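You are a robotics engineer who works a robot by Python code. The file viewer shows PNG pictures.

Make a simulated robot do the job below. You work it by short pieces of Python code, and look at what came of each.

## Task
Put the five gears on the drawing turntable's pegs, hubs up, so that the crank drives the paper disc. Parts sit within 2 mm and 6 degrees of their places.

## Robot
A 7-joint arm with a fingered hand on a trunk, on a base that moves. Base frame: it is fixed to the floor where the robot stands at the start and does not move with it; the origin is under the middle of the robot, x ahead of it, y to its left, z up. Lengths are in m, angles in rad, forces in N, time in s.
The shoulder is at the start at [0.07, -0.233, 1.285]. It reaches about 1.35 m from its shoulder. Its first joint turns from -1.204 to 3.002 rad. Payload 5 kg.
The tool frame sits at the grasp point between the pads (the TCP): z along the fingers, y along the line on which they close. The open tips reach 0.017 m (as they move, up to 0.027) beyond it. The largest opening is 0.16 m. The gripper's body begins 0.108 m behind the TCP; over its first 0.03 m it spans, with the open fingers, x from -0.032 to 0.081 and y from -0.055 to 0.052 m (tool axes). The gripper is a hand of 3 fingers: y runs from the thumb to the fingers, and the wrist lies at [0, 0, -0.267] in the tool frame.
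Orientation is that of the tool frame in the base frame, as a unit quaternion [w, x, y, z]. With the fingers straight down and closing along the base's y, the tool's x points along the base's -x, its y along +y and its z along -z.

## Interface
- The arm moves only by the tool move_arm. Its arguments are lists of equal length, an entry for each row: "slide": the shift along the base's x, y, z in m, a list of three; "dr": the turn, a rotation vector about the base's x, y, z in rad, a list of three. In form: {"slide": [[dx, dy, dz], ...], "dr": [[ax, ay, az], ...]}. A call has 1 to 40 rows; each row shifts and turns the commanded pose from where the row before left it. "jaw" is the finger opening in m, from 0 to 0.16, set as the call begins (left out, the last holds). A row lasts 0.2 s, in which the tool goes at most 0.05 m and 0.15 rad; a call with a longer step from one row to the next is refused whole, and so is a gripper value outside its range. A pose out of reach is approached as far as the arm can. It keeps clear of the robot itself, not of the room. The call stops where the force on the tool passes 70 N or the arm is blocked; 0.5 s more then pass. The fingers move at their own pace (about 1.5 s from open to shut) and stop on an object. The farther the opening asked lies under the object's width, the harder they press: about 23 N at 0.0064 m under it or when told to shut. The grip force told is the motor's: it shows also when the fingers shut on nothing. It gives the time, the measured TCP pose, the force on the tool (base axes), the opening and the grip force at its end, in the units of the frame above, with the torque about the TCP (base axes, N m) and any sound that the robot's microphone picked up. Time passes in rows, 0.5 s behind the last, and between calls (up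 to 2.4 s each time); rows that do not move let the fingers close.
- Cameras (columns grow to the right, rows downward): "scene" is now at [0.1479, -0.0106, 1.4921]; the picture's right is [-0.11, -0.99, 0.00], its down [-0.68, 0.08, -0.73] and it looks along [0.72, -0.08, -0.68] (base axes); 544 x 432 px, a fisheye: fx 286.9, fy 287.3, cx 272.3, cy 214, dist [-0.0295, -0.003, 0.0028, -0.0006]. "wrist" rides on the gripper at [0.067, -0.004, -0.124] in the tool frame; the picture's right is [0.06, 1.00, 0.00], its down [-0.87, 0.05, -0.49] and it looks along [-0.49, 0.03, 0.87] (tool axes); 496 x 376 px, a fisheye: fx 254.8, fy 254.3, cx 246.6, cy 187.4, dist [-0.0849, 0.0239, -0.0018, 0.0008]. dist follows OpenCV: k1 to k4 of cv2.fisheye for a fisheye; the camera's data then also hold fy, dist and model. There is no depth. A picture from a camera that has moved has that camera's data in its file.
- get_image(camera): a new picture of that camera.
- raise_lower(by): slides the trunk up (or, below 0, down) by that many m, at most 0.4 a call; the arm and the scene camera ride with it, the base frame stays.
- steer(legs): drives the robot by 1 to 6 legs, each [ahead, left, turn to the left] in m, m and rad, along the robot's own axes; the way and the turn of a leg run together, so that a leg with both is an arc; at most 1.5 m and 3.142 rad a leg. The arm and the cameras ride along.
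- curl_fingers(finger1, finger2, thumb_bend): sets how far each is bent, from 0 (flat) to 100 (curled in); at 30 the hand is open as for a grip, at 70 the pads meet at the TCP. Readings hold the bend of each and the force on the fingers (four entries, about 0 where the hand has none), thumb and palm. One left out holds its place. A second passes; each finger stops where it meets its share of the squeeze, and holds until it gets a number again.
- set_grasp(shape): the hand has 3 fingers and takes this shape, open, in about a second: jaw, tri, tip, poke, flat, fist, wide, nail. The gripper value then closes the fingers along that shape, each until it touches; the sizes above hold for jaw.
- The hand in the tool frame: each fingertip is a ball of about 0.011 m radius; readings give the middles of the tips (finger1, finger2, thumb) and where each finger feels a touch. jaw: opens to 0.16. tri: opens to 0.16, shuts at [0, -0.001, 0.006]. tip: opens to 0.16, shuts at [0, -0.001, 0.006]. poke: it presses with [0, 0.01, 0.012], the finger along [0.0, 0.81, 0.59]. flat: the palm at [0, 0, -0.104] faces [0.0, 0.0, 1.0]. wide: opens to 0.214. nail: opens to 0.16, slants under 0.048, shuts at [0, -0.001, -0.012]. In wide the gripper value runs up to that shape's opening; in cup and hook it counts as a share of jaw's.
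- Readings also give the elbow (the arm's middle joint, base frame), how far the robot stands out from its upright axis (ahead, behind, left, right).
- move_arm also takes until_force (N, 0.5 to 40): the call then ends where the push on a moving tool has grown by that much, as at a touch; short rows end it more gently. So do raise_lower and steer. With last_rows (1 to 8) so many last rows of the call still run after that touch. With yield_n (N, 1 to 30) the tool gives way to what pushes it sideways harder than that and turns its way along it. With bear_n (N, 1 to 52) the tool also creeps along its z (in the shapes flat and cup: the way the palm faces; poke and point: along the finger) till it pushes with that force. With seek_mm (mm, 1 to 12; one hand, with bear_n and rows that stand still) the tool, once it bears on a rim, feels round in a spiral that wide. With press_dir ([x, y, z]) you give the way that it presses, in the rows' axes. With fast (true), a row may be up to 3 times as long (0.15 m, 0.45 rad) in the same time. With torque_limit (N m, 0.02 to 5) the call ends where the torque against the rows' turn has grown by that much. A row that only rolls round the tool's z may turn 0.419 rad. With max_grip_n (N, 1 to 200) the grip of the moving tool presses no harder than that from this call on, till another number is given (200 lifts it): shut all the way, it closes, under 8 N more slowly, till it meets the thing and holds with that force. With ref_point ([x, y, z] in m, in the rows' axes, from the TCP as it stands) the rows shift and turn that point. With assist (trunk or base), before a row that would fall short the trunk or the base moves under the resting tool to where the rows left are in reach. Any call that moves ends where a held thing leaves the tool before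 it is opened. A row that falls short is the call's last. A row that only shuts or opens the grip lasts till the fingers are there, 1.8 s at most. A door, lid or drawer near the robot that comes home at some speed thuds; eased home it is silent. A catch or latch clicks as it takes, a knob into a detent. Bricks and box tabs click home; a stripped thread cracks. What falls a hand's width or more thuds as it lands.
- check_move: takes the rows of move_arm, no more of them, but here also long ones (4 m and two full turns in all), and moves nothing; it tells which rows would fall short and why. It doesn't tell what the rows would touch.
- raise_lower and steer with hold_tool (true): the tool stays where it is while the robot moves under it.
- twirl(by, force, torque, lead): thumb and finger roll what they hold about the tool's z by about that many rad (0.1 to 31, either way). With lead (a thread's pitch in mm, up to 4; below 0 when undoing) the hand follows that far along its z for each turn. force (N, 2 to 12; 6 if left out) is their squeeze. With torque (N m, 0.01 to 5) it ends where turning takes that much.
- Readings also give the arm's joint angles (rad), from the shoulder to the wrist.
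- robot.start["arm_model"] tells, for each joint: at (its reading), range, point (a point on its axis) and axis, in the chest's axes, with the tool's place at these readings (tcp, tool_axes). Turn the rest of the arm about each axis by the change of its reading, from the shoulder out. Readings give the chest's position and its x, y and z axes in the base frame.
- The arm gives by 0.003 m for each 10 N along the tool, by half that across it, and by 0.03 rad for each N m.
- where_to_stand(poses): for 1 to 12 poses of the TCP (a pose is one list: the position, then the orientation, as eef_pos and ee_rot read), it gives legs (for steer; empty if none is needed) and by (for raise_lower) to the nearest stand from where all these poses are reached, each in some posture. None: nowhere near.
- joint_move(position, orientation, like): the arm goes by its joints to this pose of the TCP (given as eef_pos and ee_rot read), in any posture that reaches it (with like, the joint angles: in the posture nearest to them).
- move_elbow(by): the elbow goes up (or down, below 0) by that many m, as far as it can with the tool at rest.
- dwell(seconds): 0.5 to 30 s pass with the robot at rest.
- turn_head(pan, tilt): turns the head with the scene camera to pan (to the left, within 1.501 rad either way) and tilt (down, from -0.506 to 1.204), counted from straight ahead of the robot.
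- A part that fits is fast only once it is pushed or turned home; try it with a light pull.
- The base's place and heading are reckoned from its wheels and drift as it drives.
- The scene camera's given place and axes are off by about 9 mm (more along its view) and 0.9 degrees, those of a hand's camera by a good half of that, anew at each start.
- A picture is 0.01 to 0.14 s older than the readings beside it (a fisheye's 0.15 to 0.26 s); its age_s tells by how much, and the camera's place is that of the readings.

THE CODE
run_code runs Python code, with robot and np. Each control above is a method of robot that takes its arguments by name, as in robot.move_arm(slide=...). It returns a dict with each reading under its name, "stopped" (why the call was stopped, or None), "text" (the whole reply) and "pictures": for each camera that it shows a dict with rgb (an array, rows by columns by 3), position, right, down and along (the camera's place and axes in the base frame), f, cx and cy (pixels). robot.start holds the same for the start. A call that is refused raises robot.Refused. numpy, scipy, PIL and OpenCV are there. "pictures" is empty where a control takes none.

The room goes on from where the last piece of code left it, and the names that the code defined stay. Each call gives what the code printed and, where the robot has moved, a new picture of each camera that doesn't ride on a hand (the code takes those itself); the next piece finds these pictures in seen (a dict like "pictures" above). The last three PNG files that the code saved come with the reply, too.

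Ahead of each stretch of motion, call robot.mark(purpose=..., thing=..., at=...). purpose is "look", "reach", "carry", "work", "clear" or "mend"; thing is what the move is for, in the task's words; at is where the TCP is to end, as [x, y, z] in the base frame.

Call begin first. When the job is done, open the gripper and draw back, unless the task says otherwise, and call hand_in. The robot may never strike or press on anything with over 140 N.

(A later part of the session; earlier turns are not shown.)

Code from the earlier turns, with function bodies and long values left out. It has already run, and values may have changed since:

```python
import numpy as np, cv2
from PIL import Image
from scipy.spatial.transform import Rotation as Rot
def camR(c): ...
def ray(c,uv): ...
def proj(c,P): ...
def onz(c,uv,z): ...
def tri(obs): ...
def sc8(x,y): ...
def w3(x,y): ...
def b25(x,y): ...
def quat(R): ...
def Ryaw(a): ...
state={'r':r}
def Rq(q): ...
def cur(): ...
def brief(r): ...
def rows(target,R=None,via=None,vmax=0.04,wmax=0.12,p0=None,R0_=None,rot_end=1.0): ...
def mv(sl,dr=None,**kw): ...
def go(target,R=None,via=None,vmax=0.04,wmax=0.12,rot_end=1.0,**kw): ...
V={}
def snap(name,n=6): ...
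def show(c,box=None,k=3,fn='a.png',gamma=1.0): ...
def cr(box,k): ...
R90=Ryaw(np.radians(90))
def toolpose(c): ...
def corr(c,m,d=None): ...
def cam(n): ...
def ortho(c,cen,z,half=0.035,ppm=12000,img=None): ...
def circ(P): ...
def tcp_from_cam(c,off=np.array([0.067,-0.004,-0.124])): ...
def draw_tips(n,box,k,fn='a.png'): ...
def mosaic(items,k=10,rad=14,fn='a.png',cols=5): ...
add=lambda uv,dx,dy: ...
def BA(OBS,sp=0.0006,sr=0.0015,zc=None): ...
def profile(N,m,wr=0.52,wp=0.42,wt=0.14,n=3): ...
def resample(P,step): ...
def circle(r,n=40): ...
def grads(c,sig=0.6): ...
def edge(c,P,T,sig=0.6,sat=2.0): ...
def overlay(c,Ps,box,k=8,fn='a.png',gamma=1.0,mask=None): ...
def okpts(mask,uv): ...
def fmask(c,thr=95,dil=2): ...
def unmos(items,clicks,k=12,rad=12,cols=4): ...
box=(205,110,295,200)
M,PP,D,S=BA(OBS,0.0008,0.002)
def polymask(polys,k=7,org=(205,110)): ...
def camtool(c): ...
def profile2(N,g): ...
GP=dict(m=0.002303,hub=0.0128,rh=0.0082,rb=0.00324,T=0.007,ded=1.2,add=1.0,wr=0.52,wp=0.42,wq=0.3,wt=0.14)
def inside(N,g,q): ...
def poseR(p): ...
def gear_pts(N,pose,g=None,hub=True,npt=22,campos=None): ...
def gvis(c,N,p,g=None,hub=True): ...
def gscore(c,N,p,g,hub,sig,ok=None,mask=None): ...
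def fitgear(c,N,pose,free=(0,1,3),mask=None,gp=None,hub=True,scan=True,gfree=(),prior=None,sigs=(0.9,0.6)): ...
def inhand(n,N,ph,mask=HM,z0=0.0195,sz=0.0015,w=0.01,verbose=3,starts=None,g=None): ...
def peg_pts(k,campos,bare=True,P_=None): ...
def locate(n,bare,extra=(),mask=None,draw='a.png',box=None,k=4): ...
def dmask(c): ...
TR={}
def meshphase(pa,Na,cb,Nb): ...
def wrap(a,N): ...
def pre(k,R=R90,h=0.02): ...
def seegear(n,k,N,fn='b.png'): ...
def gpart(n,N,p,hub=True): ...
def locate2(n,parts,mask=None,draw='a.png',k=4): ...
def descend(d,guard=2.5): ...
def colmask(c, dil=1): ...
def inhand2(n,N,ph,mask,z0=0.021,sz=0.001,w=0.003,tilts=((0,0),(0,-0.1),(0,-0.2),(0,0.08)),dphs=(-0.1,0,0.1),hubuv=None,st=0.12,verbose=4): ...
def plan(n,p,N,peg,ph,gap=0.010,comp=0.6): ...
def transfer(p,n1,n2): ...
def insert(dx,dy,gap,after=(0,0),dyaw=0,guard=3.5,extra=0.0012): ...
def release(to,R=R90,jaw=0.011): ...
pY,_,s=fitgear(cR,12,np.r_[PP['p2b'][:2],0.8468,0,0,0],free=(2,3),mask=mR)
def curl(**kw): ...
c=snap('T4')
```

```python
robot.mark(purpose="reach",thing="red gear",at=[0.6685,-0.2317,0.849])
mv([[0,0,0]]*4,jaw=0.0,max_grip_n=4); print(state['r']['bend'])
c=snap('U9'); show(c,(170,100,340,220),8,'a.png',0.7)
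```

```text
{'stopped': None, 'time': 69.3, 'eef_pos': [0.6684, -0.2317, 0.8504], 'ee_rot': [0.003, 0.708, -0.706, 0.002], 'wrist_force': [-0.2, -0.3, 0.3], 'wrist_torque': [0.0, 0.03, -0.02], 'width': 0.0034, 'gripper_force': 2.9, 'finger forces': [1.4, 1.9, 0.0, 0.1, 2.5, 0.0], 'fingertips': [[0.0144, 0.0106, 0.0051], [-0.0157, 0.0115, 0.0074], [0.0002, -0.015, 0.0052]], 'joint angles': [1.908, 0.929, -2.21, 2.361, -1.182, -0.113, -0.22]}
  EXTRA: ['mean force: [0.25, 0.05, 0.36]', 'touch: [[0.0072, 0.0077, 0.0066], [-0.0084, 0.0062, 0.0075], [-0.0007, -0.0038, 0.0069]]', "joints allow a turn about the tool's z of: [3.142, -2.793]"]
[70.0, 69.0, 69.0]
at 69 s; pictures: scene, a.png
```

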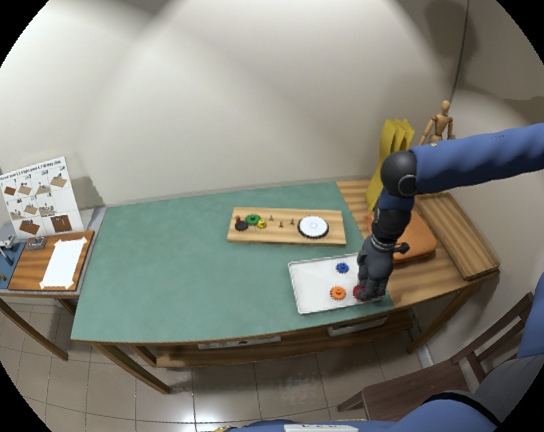

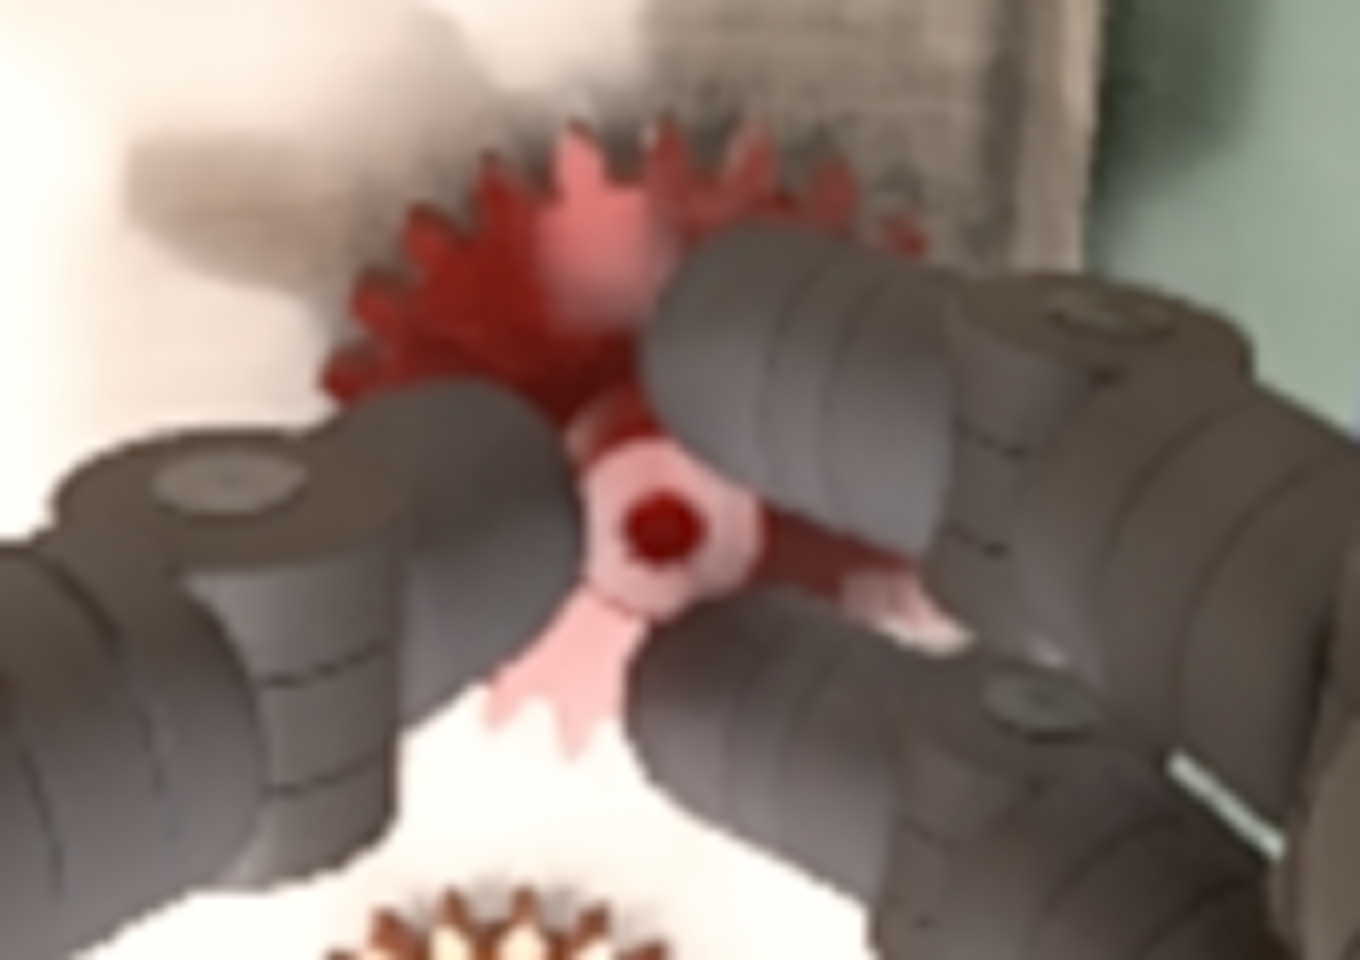

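```python
mv([[0,0,-0.0009]]*4+[[0,0,0]]*2); print(state['r']['bend'])
c=snap('U10'); show(c,(170,100,340,220),8,'a.png',0.7)
```

```text
{'stopped': None, 'time': 70.6, 'eef_pos': [0.6686, -0.2331, 0.8511], 'ee_rot': [0.002, 0.707, -0.707, 0.002], 'wrist_force': [1.7, 1.5, 6.3], 'wrist_torque': [0.06, -0.06, 0.02], 'width': 0.0029, 'gripper_force': 3.9, 'finger forces': [1.9, 4.9, 0.0, 0.0, 8.3, 0.0], 'fingertips': [[0.0144, 0.0106, 0.0051], [-0.0146, 0.011, 0.0063], [-0.0001, -0.0129, 0.0048]], 'joint angles': [1.906, 0.932, -2.21, 2.361, -1.18, -0.119, -0.223]}
  EXTRA: ['mean force: [1.26, 1.01, 6.86]', 'touch: [[0.0072, 0.0084, 0.0067], [-0.0107, 0.0071, 0.0105], [-0.0016, -0.0085, 0.0116]]', "joints allow a turn about the tool's z of: [3.142, -2.793]"]
[70.0, 70.0, 69.0]
at 71 s; pictures: scene, a.png
```

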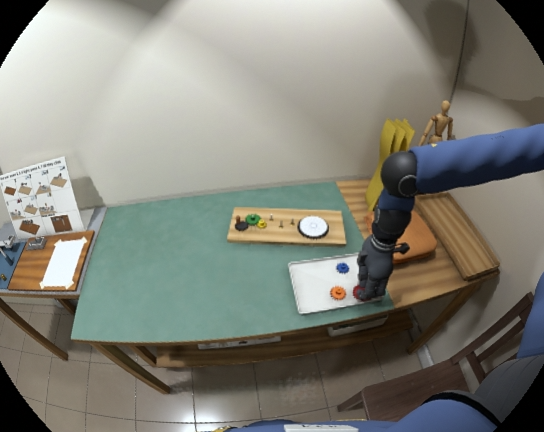

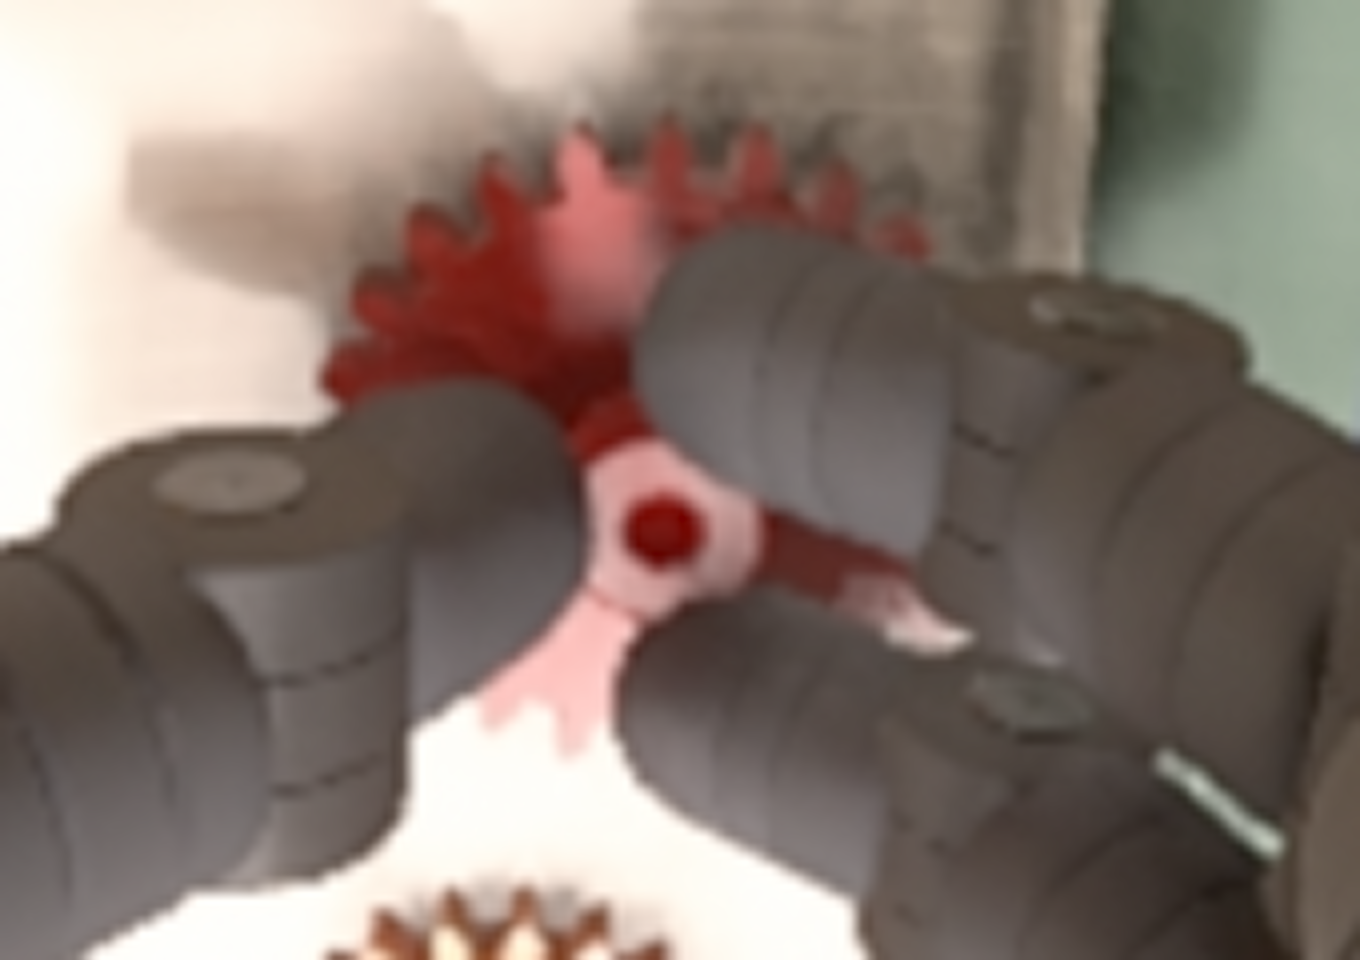

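```python
robot.mark(purpose="carry",thing="red gear",at=[0.67,-0.2325,0.865])
mv([[0,0,0.001],[0,0,0.0015],[0,0,0.0015],[0,0,0.002],[0.0005,0,0.004],[0.001,0,0.005],[0.001,0,0.003]]); print(state['r']['bend'])
c=snap('W2'); show(c,(170,100,340,220),8,'a.png',0.7)
```

```text
{'stopped': None, 'time': 72.4, 'eef_pos': [0.6715, -0.2327, 0.8659], 'ee_rot': [-0.003, -0.706, 0.708, -0.002], 'wrist_force': [-0.8, 0.0, -0.4], 'wrist_torque': [0.0, -0.01, 0.02], 'width': 0.0024, 'gripper_force': 3.1, 'finger forces': [1.5, 2.6, 0.0, 0.0, 2.2, 0.0], 'fingertips': [[0.0144, 0.0106, 0.0051], [-0.0146, 0.011, 0.0063], [-0.0001, -0.0129, 0.0048]], 'joint angles': [1.929, 0.935, -2.194, 2.368, -1.199, -0.086, -0.215]}
  EXTRA: ['touch: [[0.0073, 0.008, 0.0083], [-0.0088, 0.0058, 0.0079], [-0.0021, -0.0033, 0.0078]]', "joints allow a turn about the tool's z of: [3.142, -2.793]"]
[70.0, 70.0, 69.0]
at 72 s; pictures: scene, a.png
```

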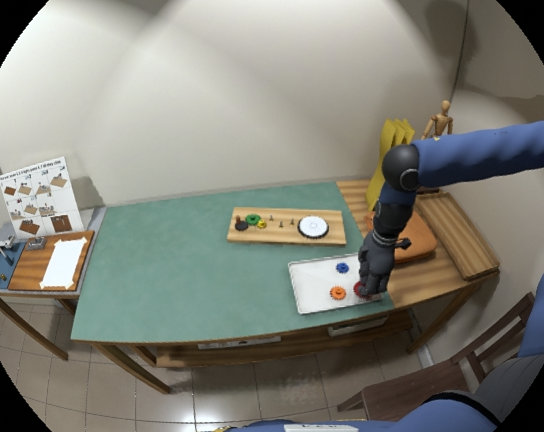

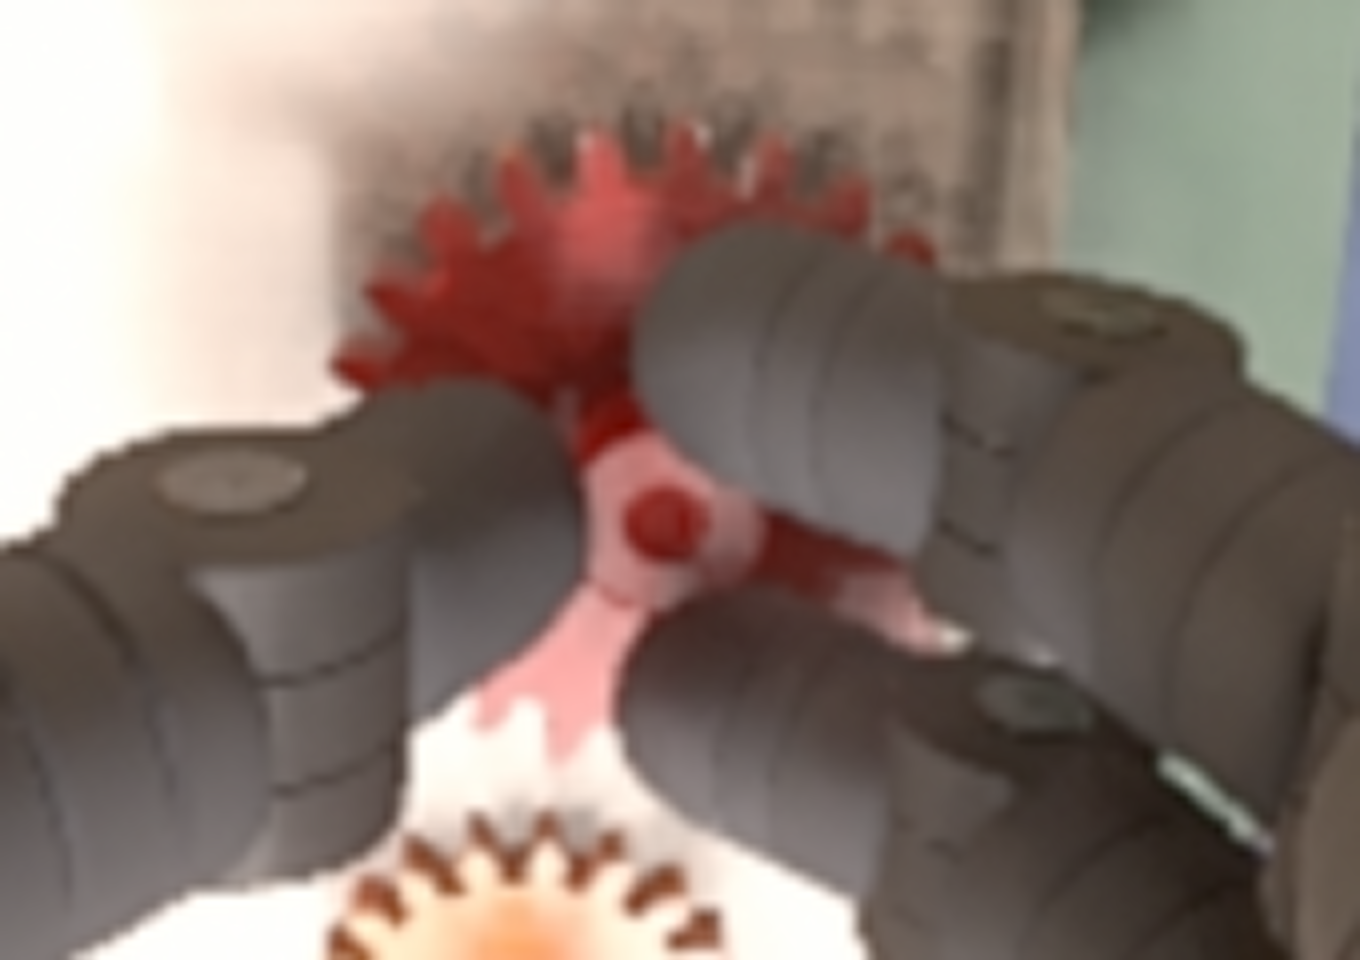

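```python
c=snap('W3')
r=robot.dwell(seconds=1.0); state['r']=r; brief(r)
c=snap('W4')
Image.fromarray(np.vstack([np.hstack([show(V[n],(205,110,295,200),7,None,0.6) for n in row]) for row in (('U10','W2'),('W3','W4'))])).save('a.png')
```

```text
{'stopped': None, 'time': 73.4, 'eef_pos': [0.6715, -0.2326, 0.8659], 'ee_rot': [-0.003, -0.707, 0.707, -0.002], 'wrist_force': [-1.1, -0.5, 0.0], 'wrist_torque': [-0.02, 0.03, 0.04], 'width': 0.0023, 'gripper_force': 3.7, 'finger forces': [1.5, 2.8, 0.1, 0.0, 2.5, 0.1], 'fingertips': [[0.0144, 0.0106, 0.0051], [-0.0146, 0.011, 0.0063], [-0.0001, -0.0129, 0.0048]], 'joint angles': [1.929, 0.935, -2.194, 2.368, -1.199, -0.087, -0.215]}
  EXTRA: ['mean force: [0.56, -0.09, -0.2]', 'touch: [[0.0082, 0.0073, 0.0082], [-0.0089, 0.0054, 0.0076], [-0.0016, -0.0025, 0.0083]]']
at 73 s; pictures: scene, a.png
```

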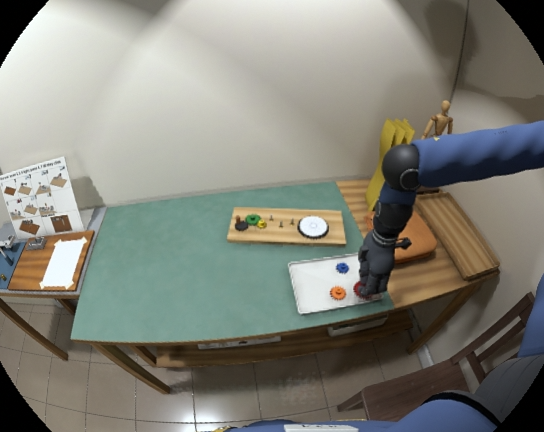

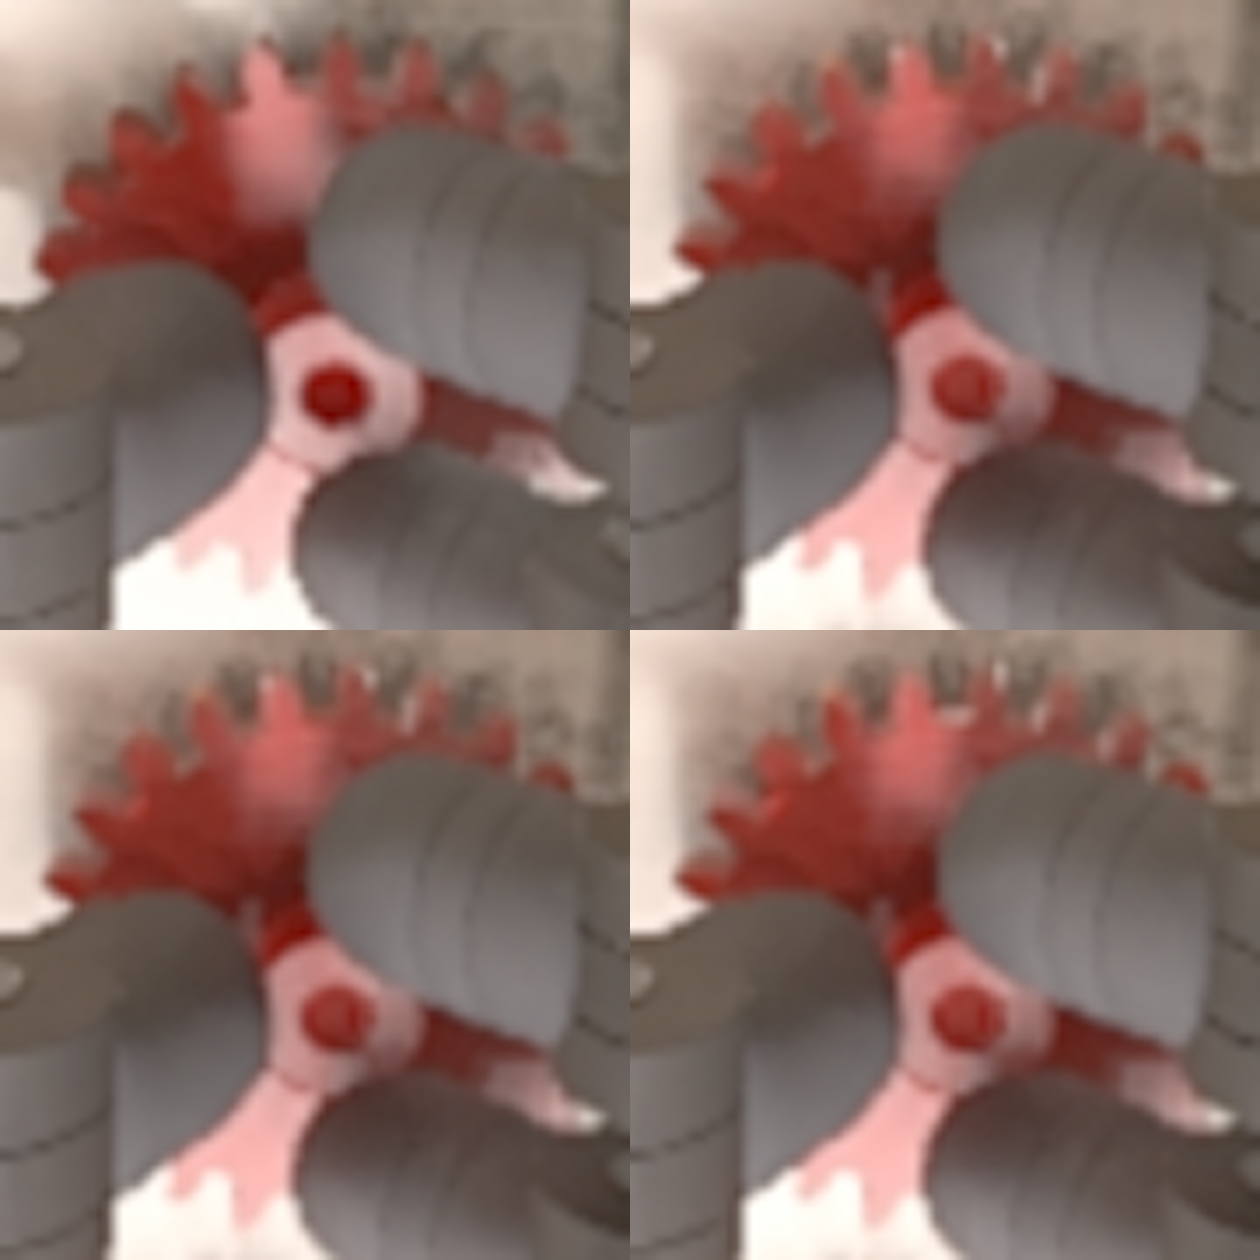

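```python
POLY_W=[[(-200,330),(0,305),(60,275),(140,255),(190,255),(235,285),(268,340),(275,400),(255,460),(190,525),(120,585),(90,700),(-200,700)],
      [(302,230),(325,165),(380,122),(460,118),(560,150),(800,160),(800,700),(320,700),(288,570),(290,500),(330,462),(410,440),(480,455),(580,505),(610,480),(570,425),(480,400),(400,370),(340,330),(310,285)]]
HW=polymask(POLY_W)
pW=inhand2('W4',24,0.0,HW,z0=0.0235,hubuv=cr((205,110),7)(337,388),tilts=((0,0),(0.07,0),(0.07,0.04)),dphs=(-0.03,0.02))
overlay(cam('W4'),[gvis(cam('W4'),24,pW)],box,11,'a.png',0.55,HW);
phR=meshphase(pY,12,PP['p3b'],24); print(phR)
```

```text
W4 0.5306 [ 0.6663 -0.2297  0.8433 -0.0144  0.0535  0.0091] tool [-0.0003  0.0047  0.024 ] bottom [ 0.6662 -0.2293  0.8359]
W4 0.5306 [ 0.6663 -0.2297  0.8433 -0.0145  0.0534  0.0091] tool [-0.0003  0.0047  0.024 ] bottom [ 0.6662 -0.2293  0.8359]
W4 0.5295 [ 0.6663 -0.2297  0.8433 -0.0144  0.0536  0.0092] tool [-0.0003  0.0047  0.024 ] bottom [ 0.6662 -0.2293  0.8359]
W4 0.5295 [ 0.6663 -0.2297  0.8433 -0.0145  0.0536  0.0091] tool [-0.0003  0.0047  0.024 ] bottom [ 0.6662 -0.2293  0.8359]
0.21324422333937332
at 73 s; pictures: a.png
```

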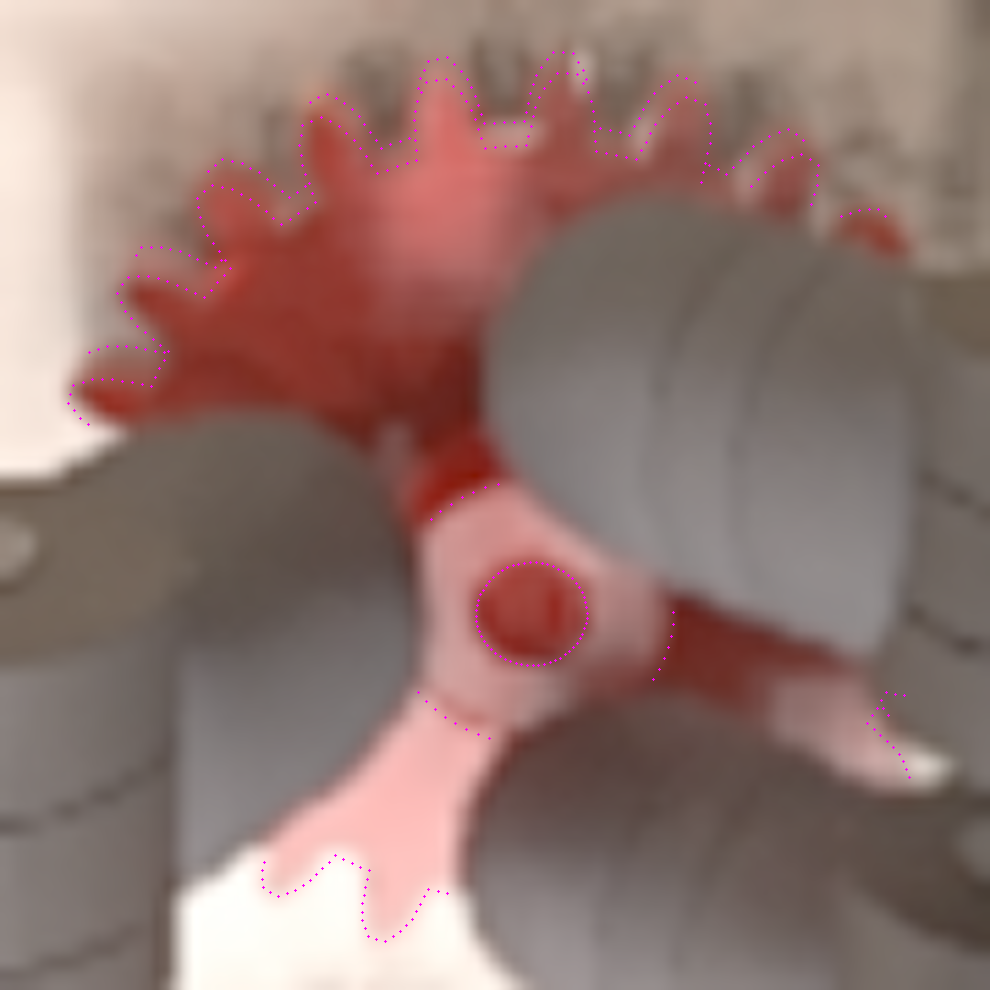

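```python
def plan(n,p,N,peg,ph,gap=0.010,comp=0.6,k=0):
    t,R=camtool(cam(n)); bt=R.T@(p[:3]+poseR(p)@[0,0,-GP['T']]-t)
    axw=poseR(p)[:,2]; hz=-R[:,2]
    want=(1-comp)*hz+comp*axw; want/=np.linalg.norm(want)
    rv=np.cross(want,[0,0,1.]); Rt=Rot.from_rotvec(rv).as_matrix()
    dy=wrap(ph-p[3],N)+k*2*np.pi/N; dR=Rot.from_rotvec([0,0,dy]).as_matrix()@Rt
    Rn=dR@R; tn=PP[peg+'t']+[0,0,gap]-Rn@bt
    print('turn',np.degrees(dy),'lean',rv,'shift',tn-t)
    return tn,Rn,tn-t,Rot.from_matrix(dR).as_rotvec()
def carry(tn,Rn,vmax=0.035):
    t,_=cur(); top=tn+[0,0,0.016]
    sl,dr=rows(top,Rn,via=[[t[0],t[1],0.93],[tn[0]-0.02,tn[1]-0.01,0.945]],vmax=vmax)
    sl+=[[0,0,-0.007],[0,0,-0.005],[0,0,-0.003],[0,0,-0.001]]; dr+=[[0,0,0]]*4
    return mv(sl,dr)
tn,Rn,_,_=plan('W4',pW,24,'p3',phR,comp=0.7,k=1)
tn+=[0,-0.001,-0.001]
robot.mark(purpose="carry",thing="red gear",at=list(tn))
carry(tn,Rn,0.032)
c=snap('X'); show(c); show(c,box,11,'b.png',0.55)
```

```text
turn 13.0450742131539 lean [-0.0382 -0.0069  0.    ] shift [0.302  0.223  0.0373]
{'stopped': 'stopped in row 3: the held thing left the tool; the commanded pose is now the measured one', 'time': 74.4, 'eef_pos': [0.6772, -0.229, 0.8801], 'ee_rot': [0.0, 0.71, -0.704, 0.001], 'wrist_force': [0.3, -0.1, -0.1], 'wrist_torque': [0.01, 0.0, 0.01], 'width': 0.0017, 'gripper_force': 4.0, 'finger forces': [0.0, 0.0, 0.0, 0.0, 0.0, 0.1], 'fingertips': [[0.0149, 0.0088, 0.0042], [-0.0152, 0.0084, 0.0045], [0.0003, -0.0091, 0.0028]], 'joint angles': [1.957, 0.93, -2.182, 2.368, -1.208, -0.051, -0.216]}
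  EXTRA: ["joints allow a turn about the tool's z of: [3.142, -2.793]", 'stopped in row 3: the held thing left the tool; the commanded pose is now the measured one']
at 74 s; pictures: scene, a.png, b.png
```

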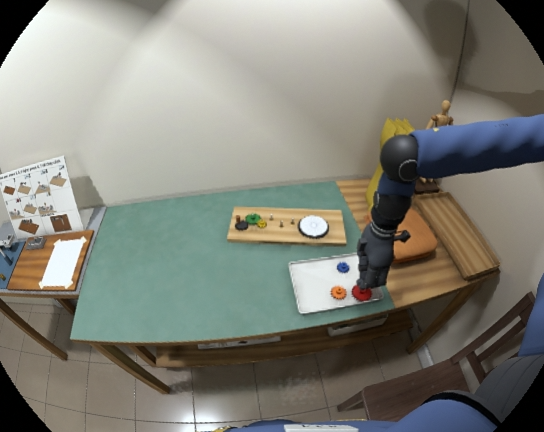

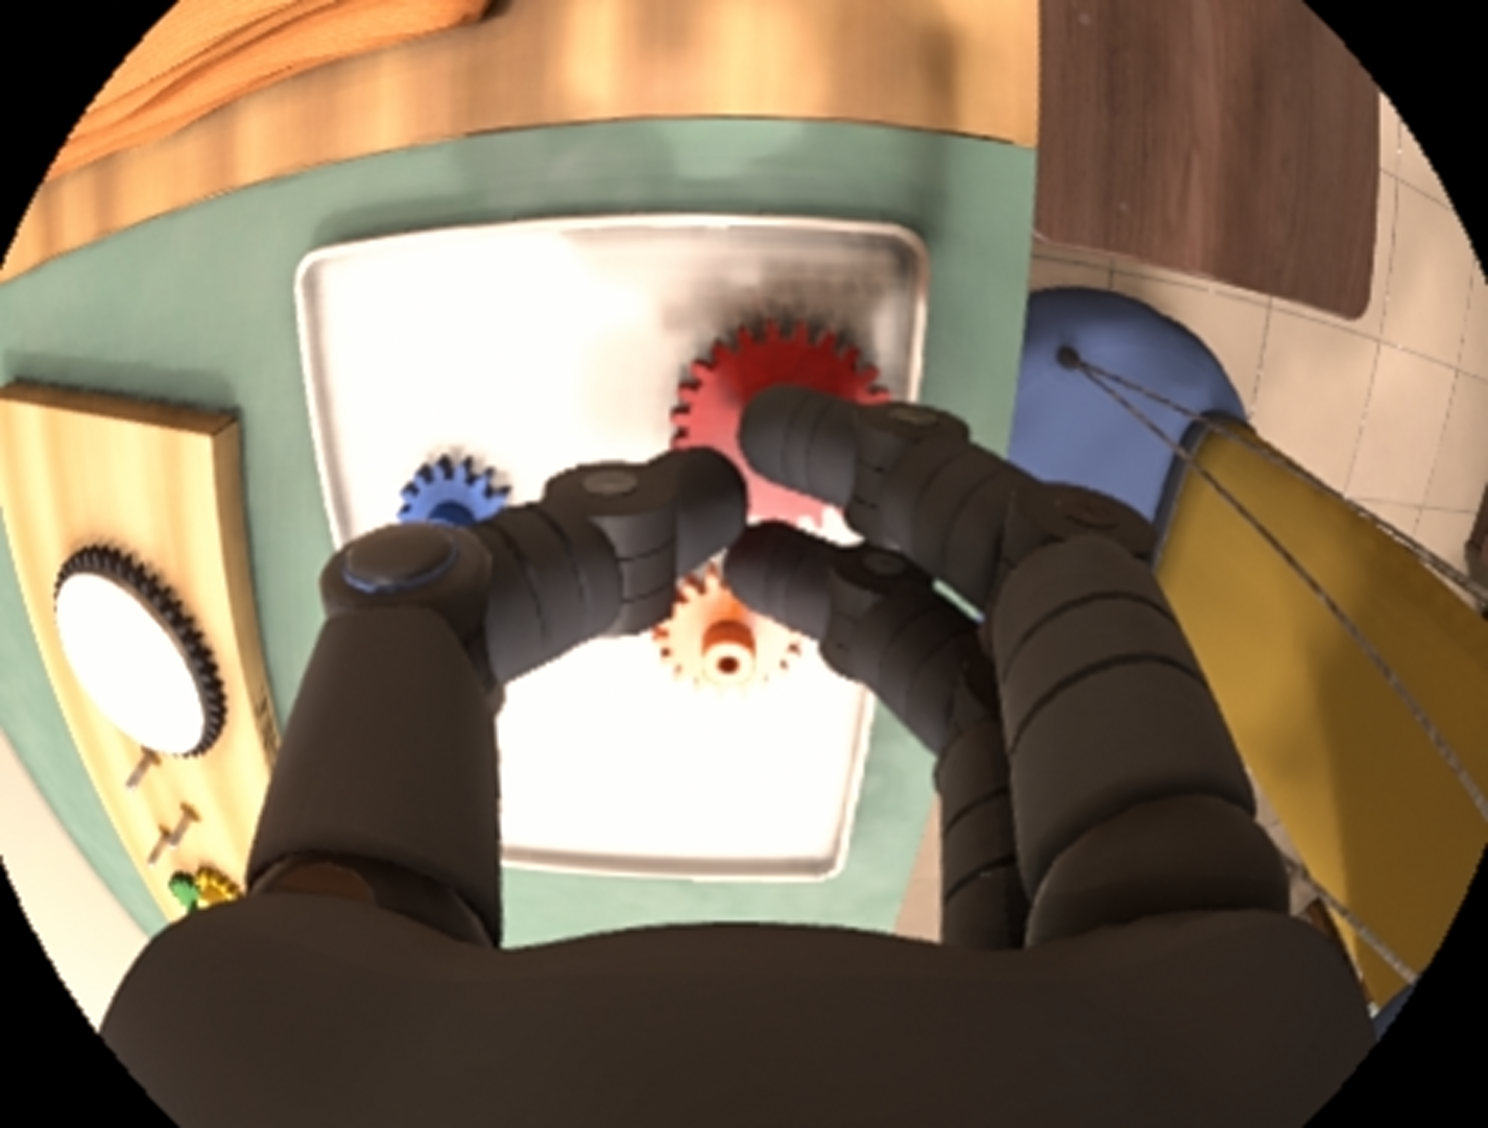

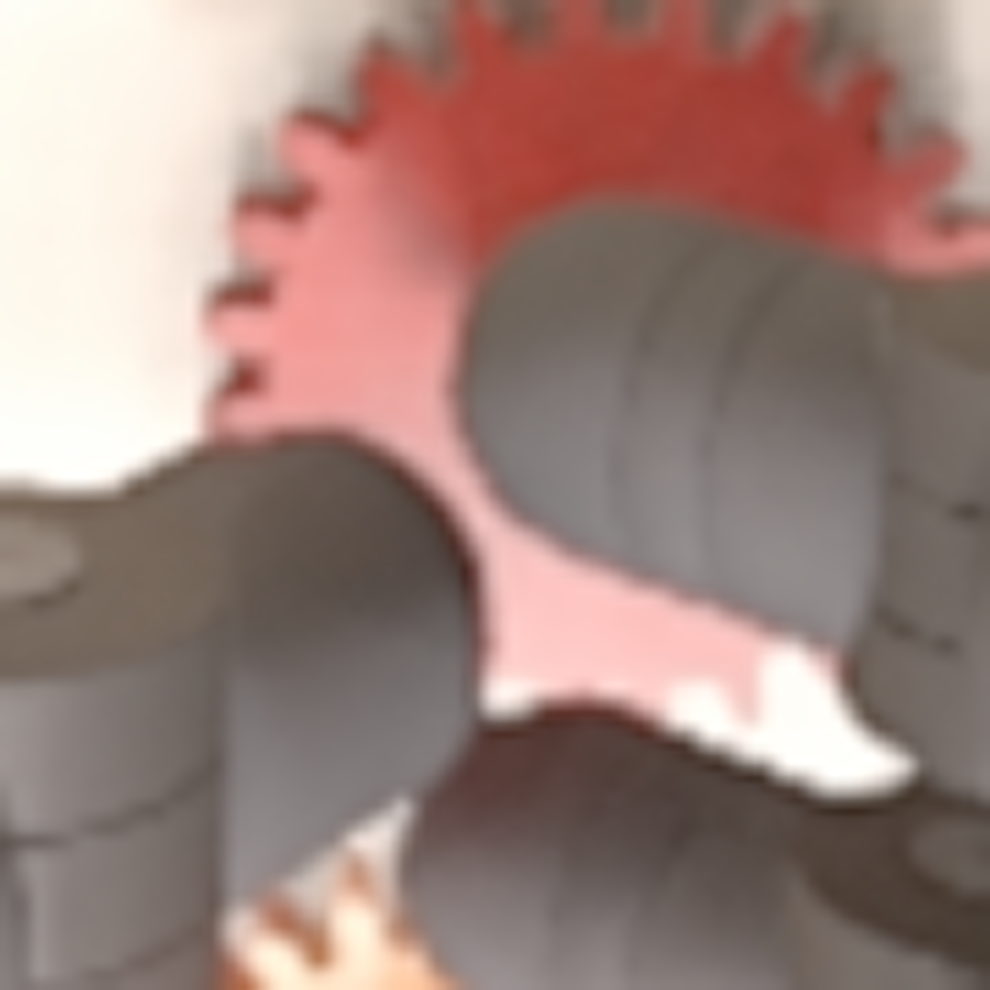

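```python
c=corr(V['X'],M); m_=fmask(c,dil=1); best=[]
for dx in np.arange(-0.008,0.0081,0.002):
    for dy in np.arange(-0.008,0.0081,0.002):
        for ph in np.linspace(0,2*np.pi/24,8,endpoint=False):
            p=np.r_[0.6665+dx,-0.231+dy,0.8304,ph,0,0]; best.append((gscore(c,24,p,GP,True,1.0,None,m_)[0],p))
best.sort(key=lambda a:-a[0]); p,_,s=fitgear(c,24,best[0][1],mask=m_,scan=False); print(p,s)
p2,_,s=fitgear(c,24,p,free=(0,1,2,3,4,5),mask=m_,scan=False); print(p2,s)
overlay(c,[gvis(c,24,p)],(210,95,310,195),9,'a.png',0.7,m_);
TR['r']=p
# hub height of the red gear against the green one
for n,N,p_ in (('T',24,[0.6848,-0.2323,0.8304,-0.006,0,0]),('T2',24,[0.6665,-0.2326,0.8304,0.1036,0,0]),('E',21,[0.7338,-0.1034,0.8304,0.05,0,0])):
    c=corr(V[n],M); q,g,s=fitgear(c,N,p_,free=(0,1,3),mask=fmask(c,dil=1),scan=False,gfree=('hub','rh','m')); print(n,g['hub'],g['rh'],g['m'])
```

```text
[ 0.6641 -0.2282  0.8304  0.184   0.      0.    ] 0.5474089387149124
[ 0.6641 -0.2281  0.83    0.1814 -0.0082 -0.0162] 0.5499187259778927
T 0.01305300086663999 0.008065945186733715 0.002278595215196415
T2 0.012688437584124584 0.008034953854169651 0.0022704314654893422
E 0.01313388975324213 0.00777235391648799 0.0022965063146847832
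at 74 s; pictures: a.png
```

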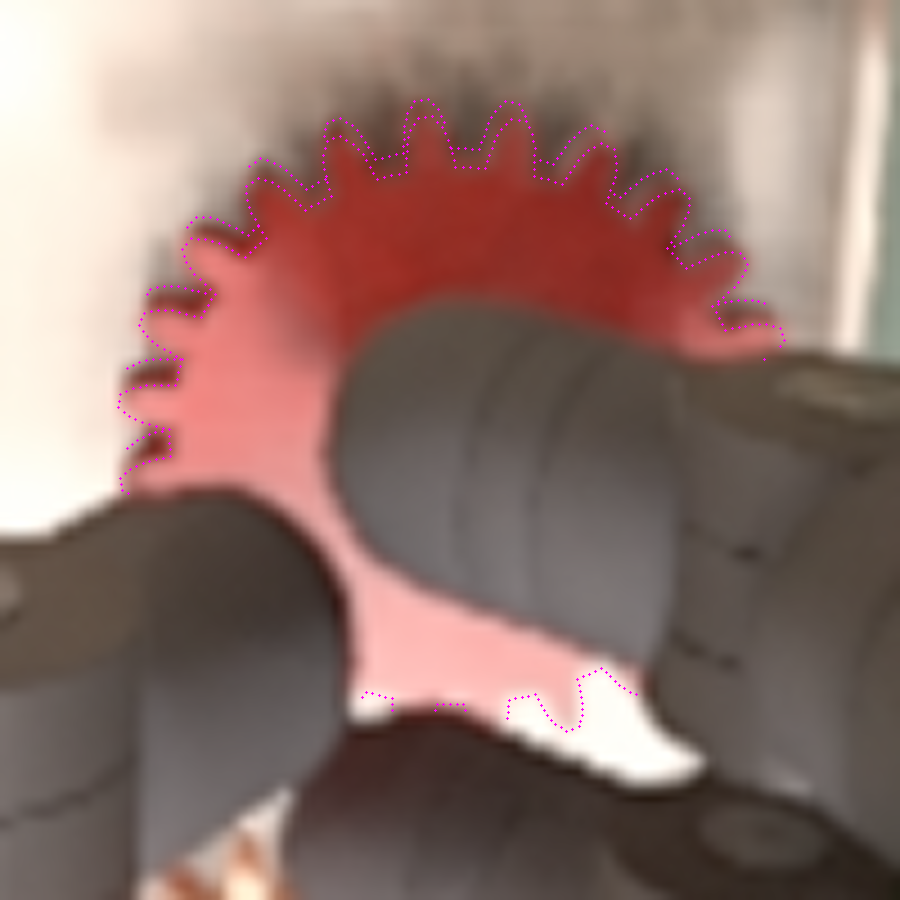

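```python
DOFF=np.array([-0.0077,0.0005,0.022])
def prep(k,R=R90,h=0.02): return np.r_[TR[k][:2],0.8304]-R@DOFF+[0,0,h]
tg=prep('r',h=0.015)-[0,0.001,0.001]
robot.mark(purpose="mend",thing="red gear",at=list(prep('r',h=0)))
go(tg,R90,via=[[tg[0],tg[1],0.88]],vmax=0.008,jaw=0.018,max_grip_n=12)
c=snap('S2'); show(c,(170,100,340,220),8,'a.png',0.7)
pT=seegear('S2','r',24)
```

```text
{'stopped': None, 'time': 75.5, 'eef_pos': [0.6639, -0.2365, 0.865], 'ee_rot': [0.003, 0.707, -0.707, -0.001], 'wrist_force': [0.2, 0.4, 0.0], 'wrist_torque': [0.07, -0.03, 0.01], 'width': 0.0178, 'gripper_force': 0.2, 'finger forces': [0.0, 0.0, 0.0, 0.0, 0.1, 0.1], 'fingertips': [[0.0147, 0.02, 0.0062], [-0.015, 0.0192, 0.0055], [-0.0001, -0.0214, 0.0061]], 'joint angles': [1.932, 0.953, -2.194, 2.382, -1.204, -0.087, -0.22]}
  EXTRA: ["joints allow a turn about the tool's z of: [3.142, -2.793]"]
z fixed [ 0.6645 -0.2286  0.8304  0.1828  0.      0.    ] 0.614 tool [-0.0061 -0.0012  0.0366]
z free  [ 0.6644 -0.2271  0.8265  0.1836  0.      0.    ] 0.651 tool [-0.0076 -0.0011  0.0405] tcp by cam [ 0.6634 -0.235   0.8669]
at 76 s; pictures: scene, a.png, b.png
```

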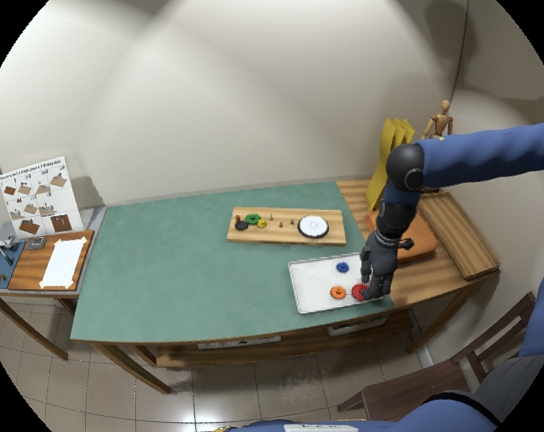

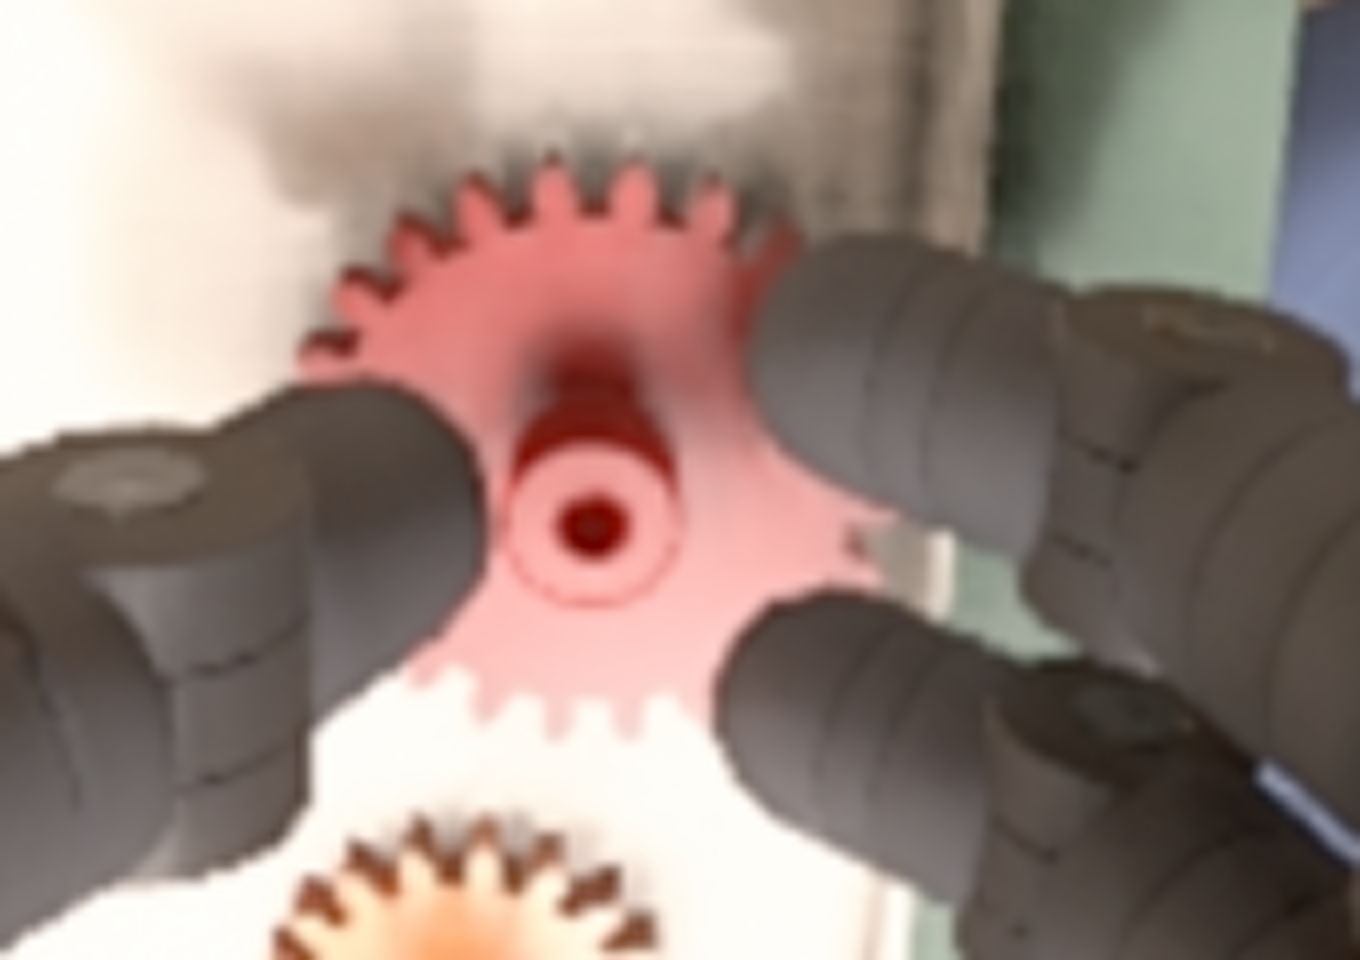

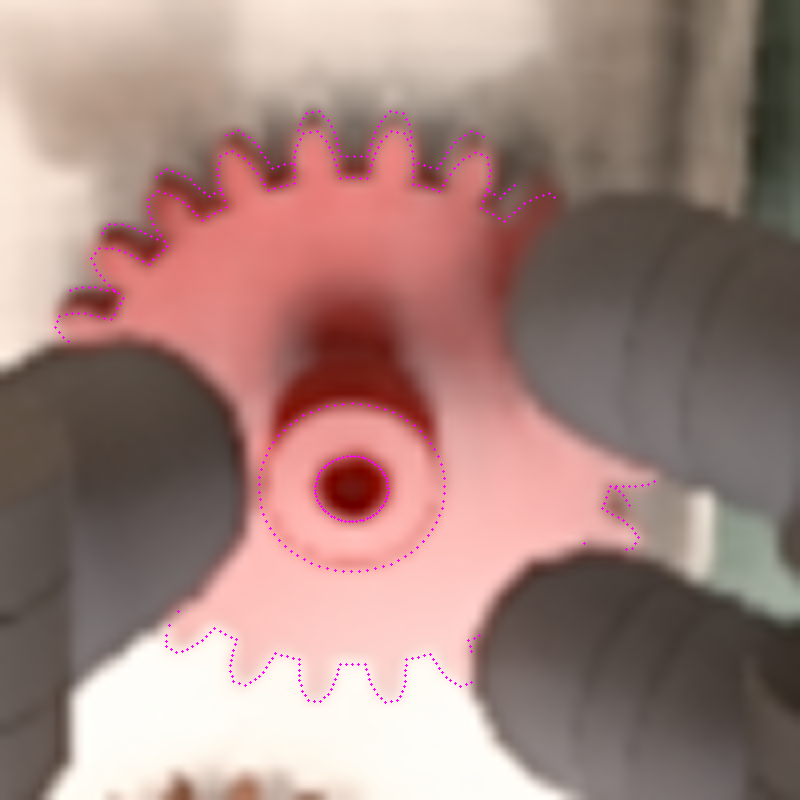

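```python
TR['r']=pT[0]
r=mv([[0.0009,-0.0005,-0.003],[0.0008,-0.0004,-0.004],[0,0,-0.004],[0,0,-0.002]]+[[0,0,-0.001]]*7,until_force=2.5)
c=snap('T5'); show(c,(170,100,340,220),8,'a.png',0.7)
pT=seegear('T5','r',24)
```

```text
{'stopped': "stopped in row 8: the force on the tool changed by as much as was asked; the commanded pose now lies on the row's line, as far along as the tool got", 'time': 77.7, 'eef_pos': [0.6668, -0.2363, 0.8504], 'ee_rot': [0.002, 0.707, -0.707, 0.0], 'wrist_force': [0.5, -0.1, 1.0], 'wrist_torque': [-0.06, -0.04, 0.0], 'width': 0.018, 'gripper_force': 0.0, 'finger forces': [0.0, 0.0, 0.0, 0.0, 1.2, 0.0], 'fingertips': [[0.0147, 0.02, 0.0062], [-0.015, 0.0192, 0.0055], [-0.0001, -0.0214, 0.0061]], 'joint angles': [1.902, 0.951, -2.197, 2.367, -1.192, -0.113, -0.234]}
  EXTRA: ['touch: [-, -, [-0.0009, -0.0234, 0.0194]]', "joints allow a turn about the tool's z of: [3.142, -2.793]", "stopped in row 8: the force on the tool changed by as much as was asked; the commanded pose now lies on the row's line, as far along as the tool got"]
z fixed [ 0.6645 -0.2245  0.8304  0.179   0.      0.    ] 0.581 tool [-0.0092  0.0008  0.0229]
z free  [ 0.6645 -0.2245  0.8303  0.1792  0.      0.    ] 0.581 tool [-0.0093  0.0008  0.023 ] tcp by cam [ 0.6653 -0.2339  0.8532]
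at 78 s; pictures: scene, a.png, b.png
```

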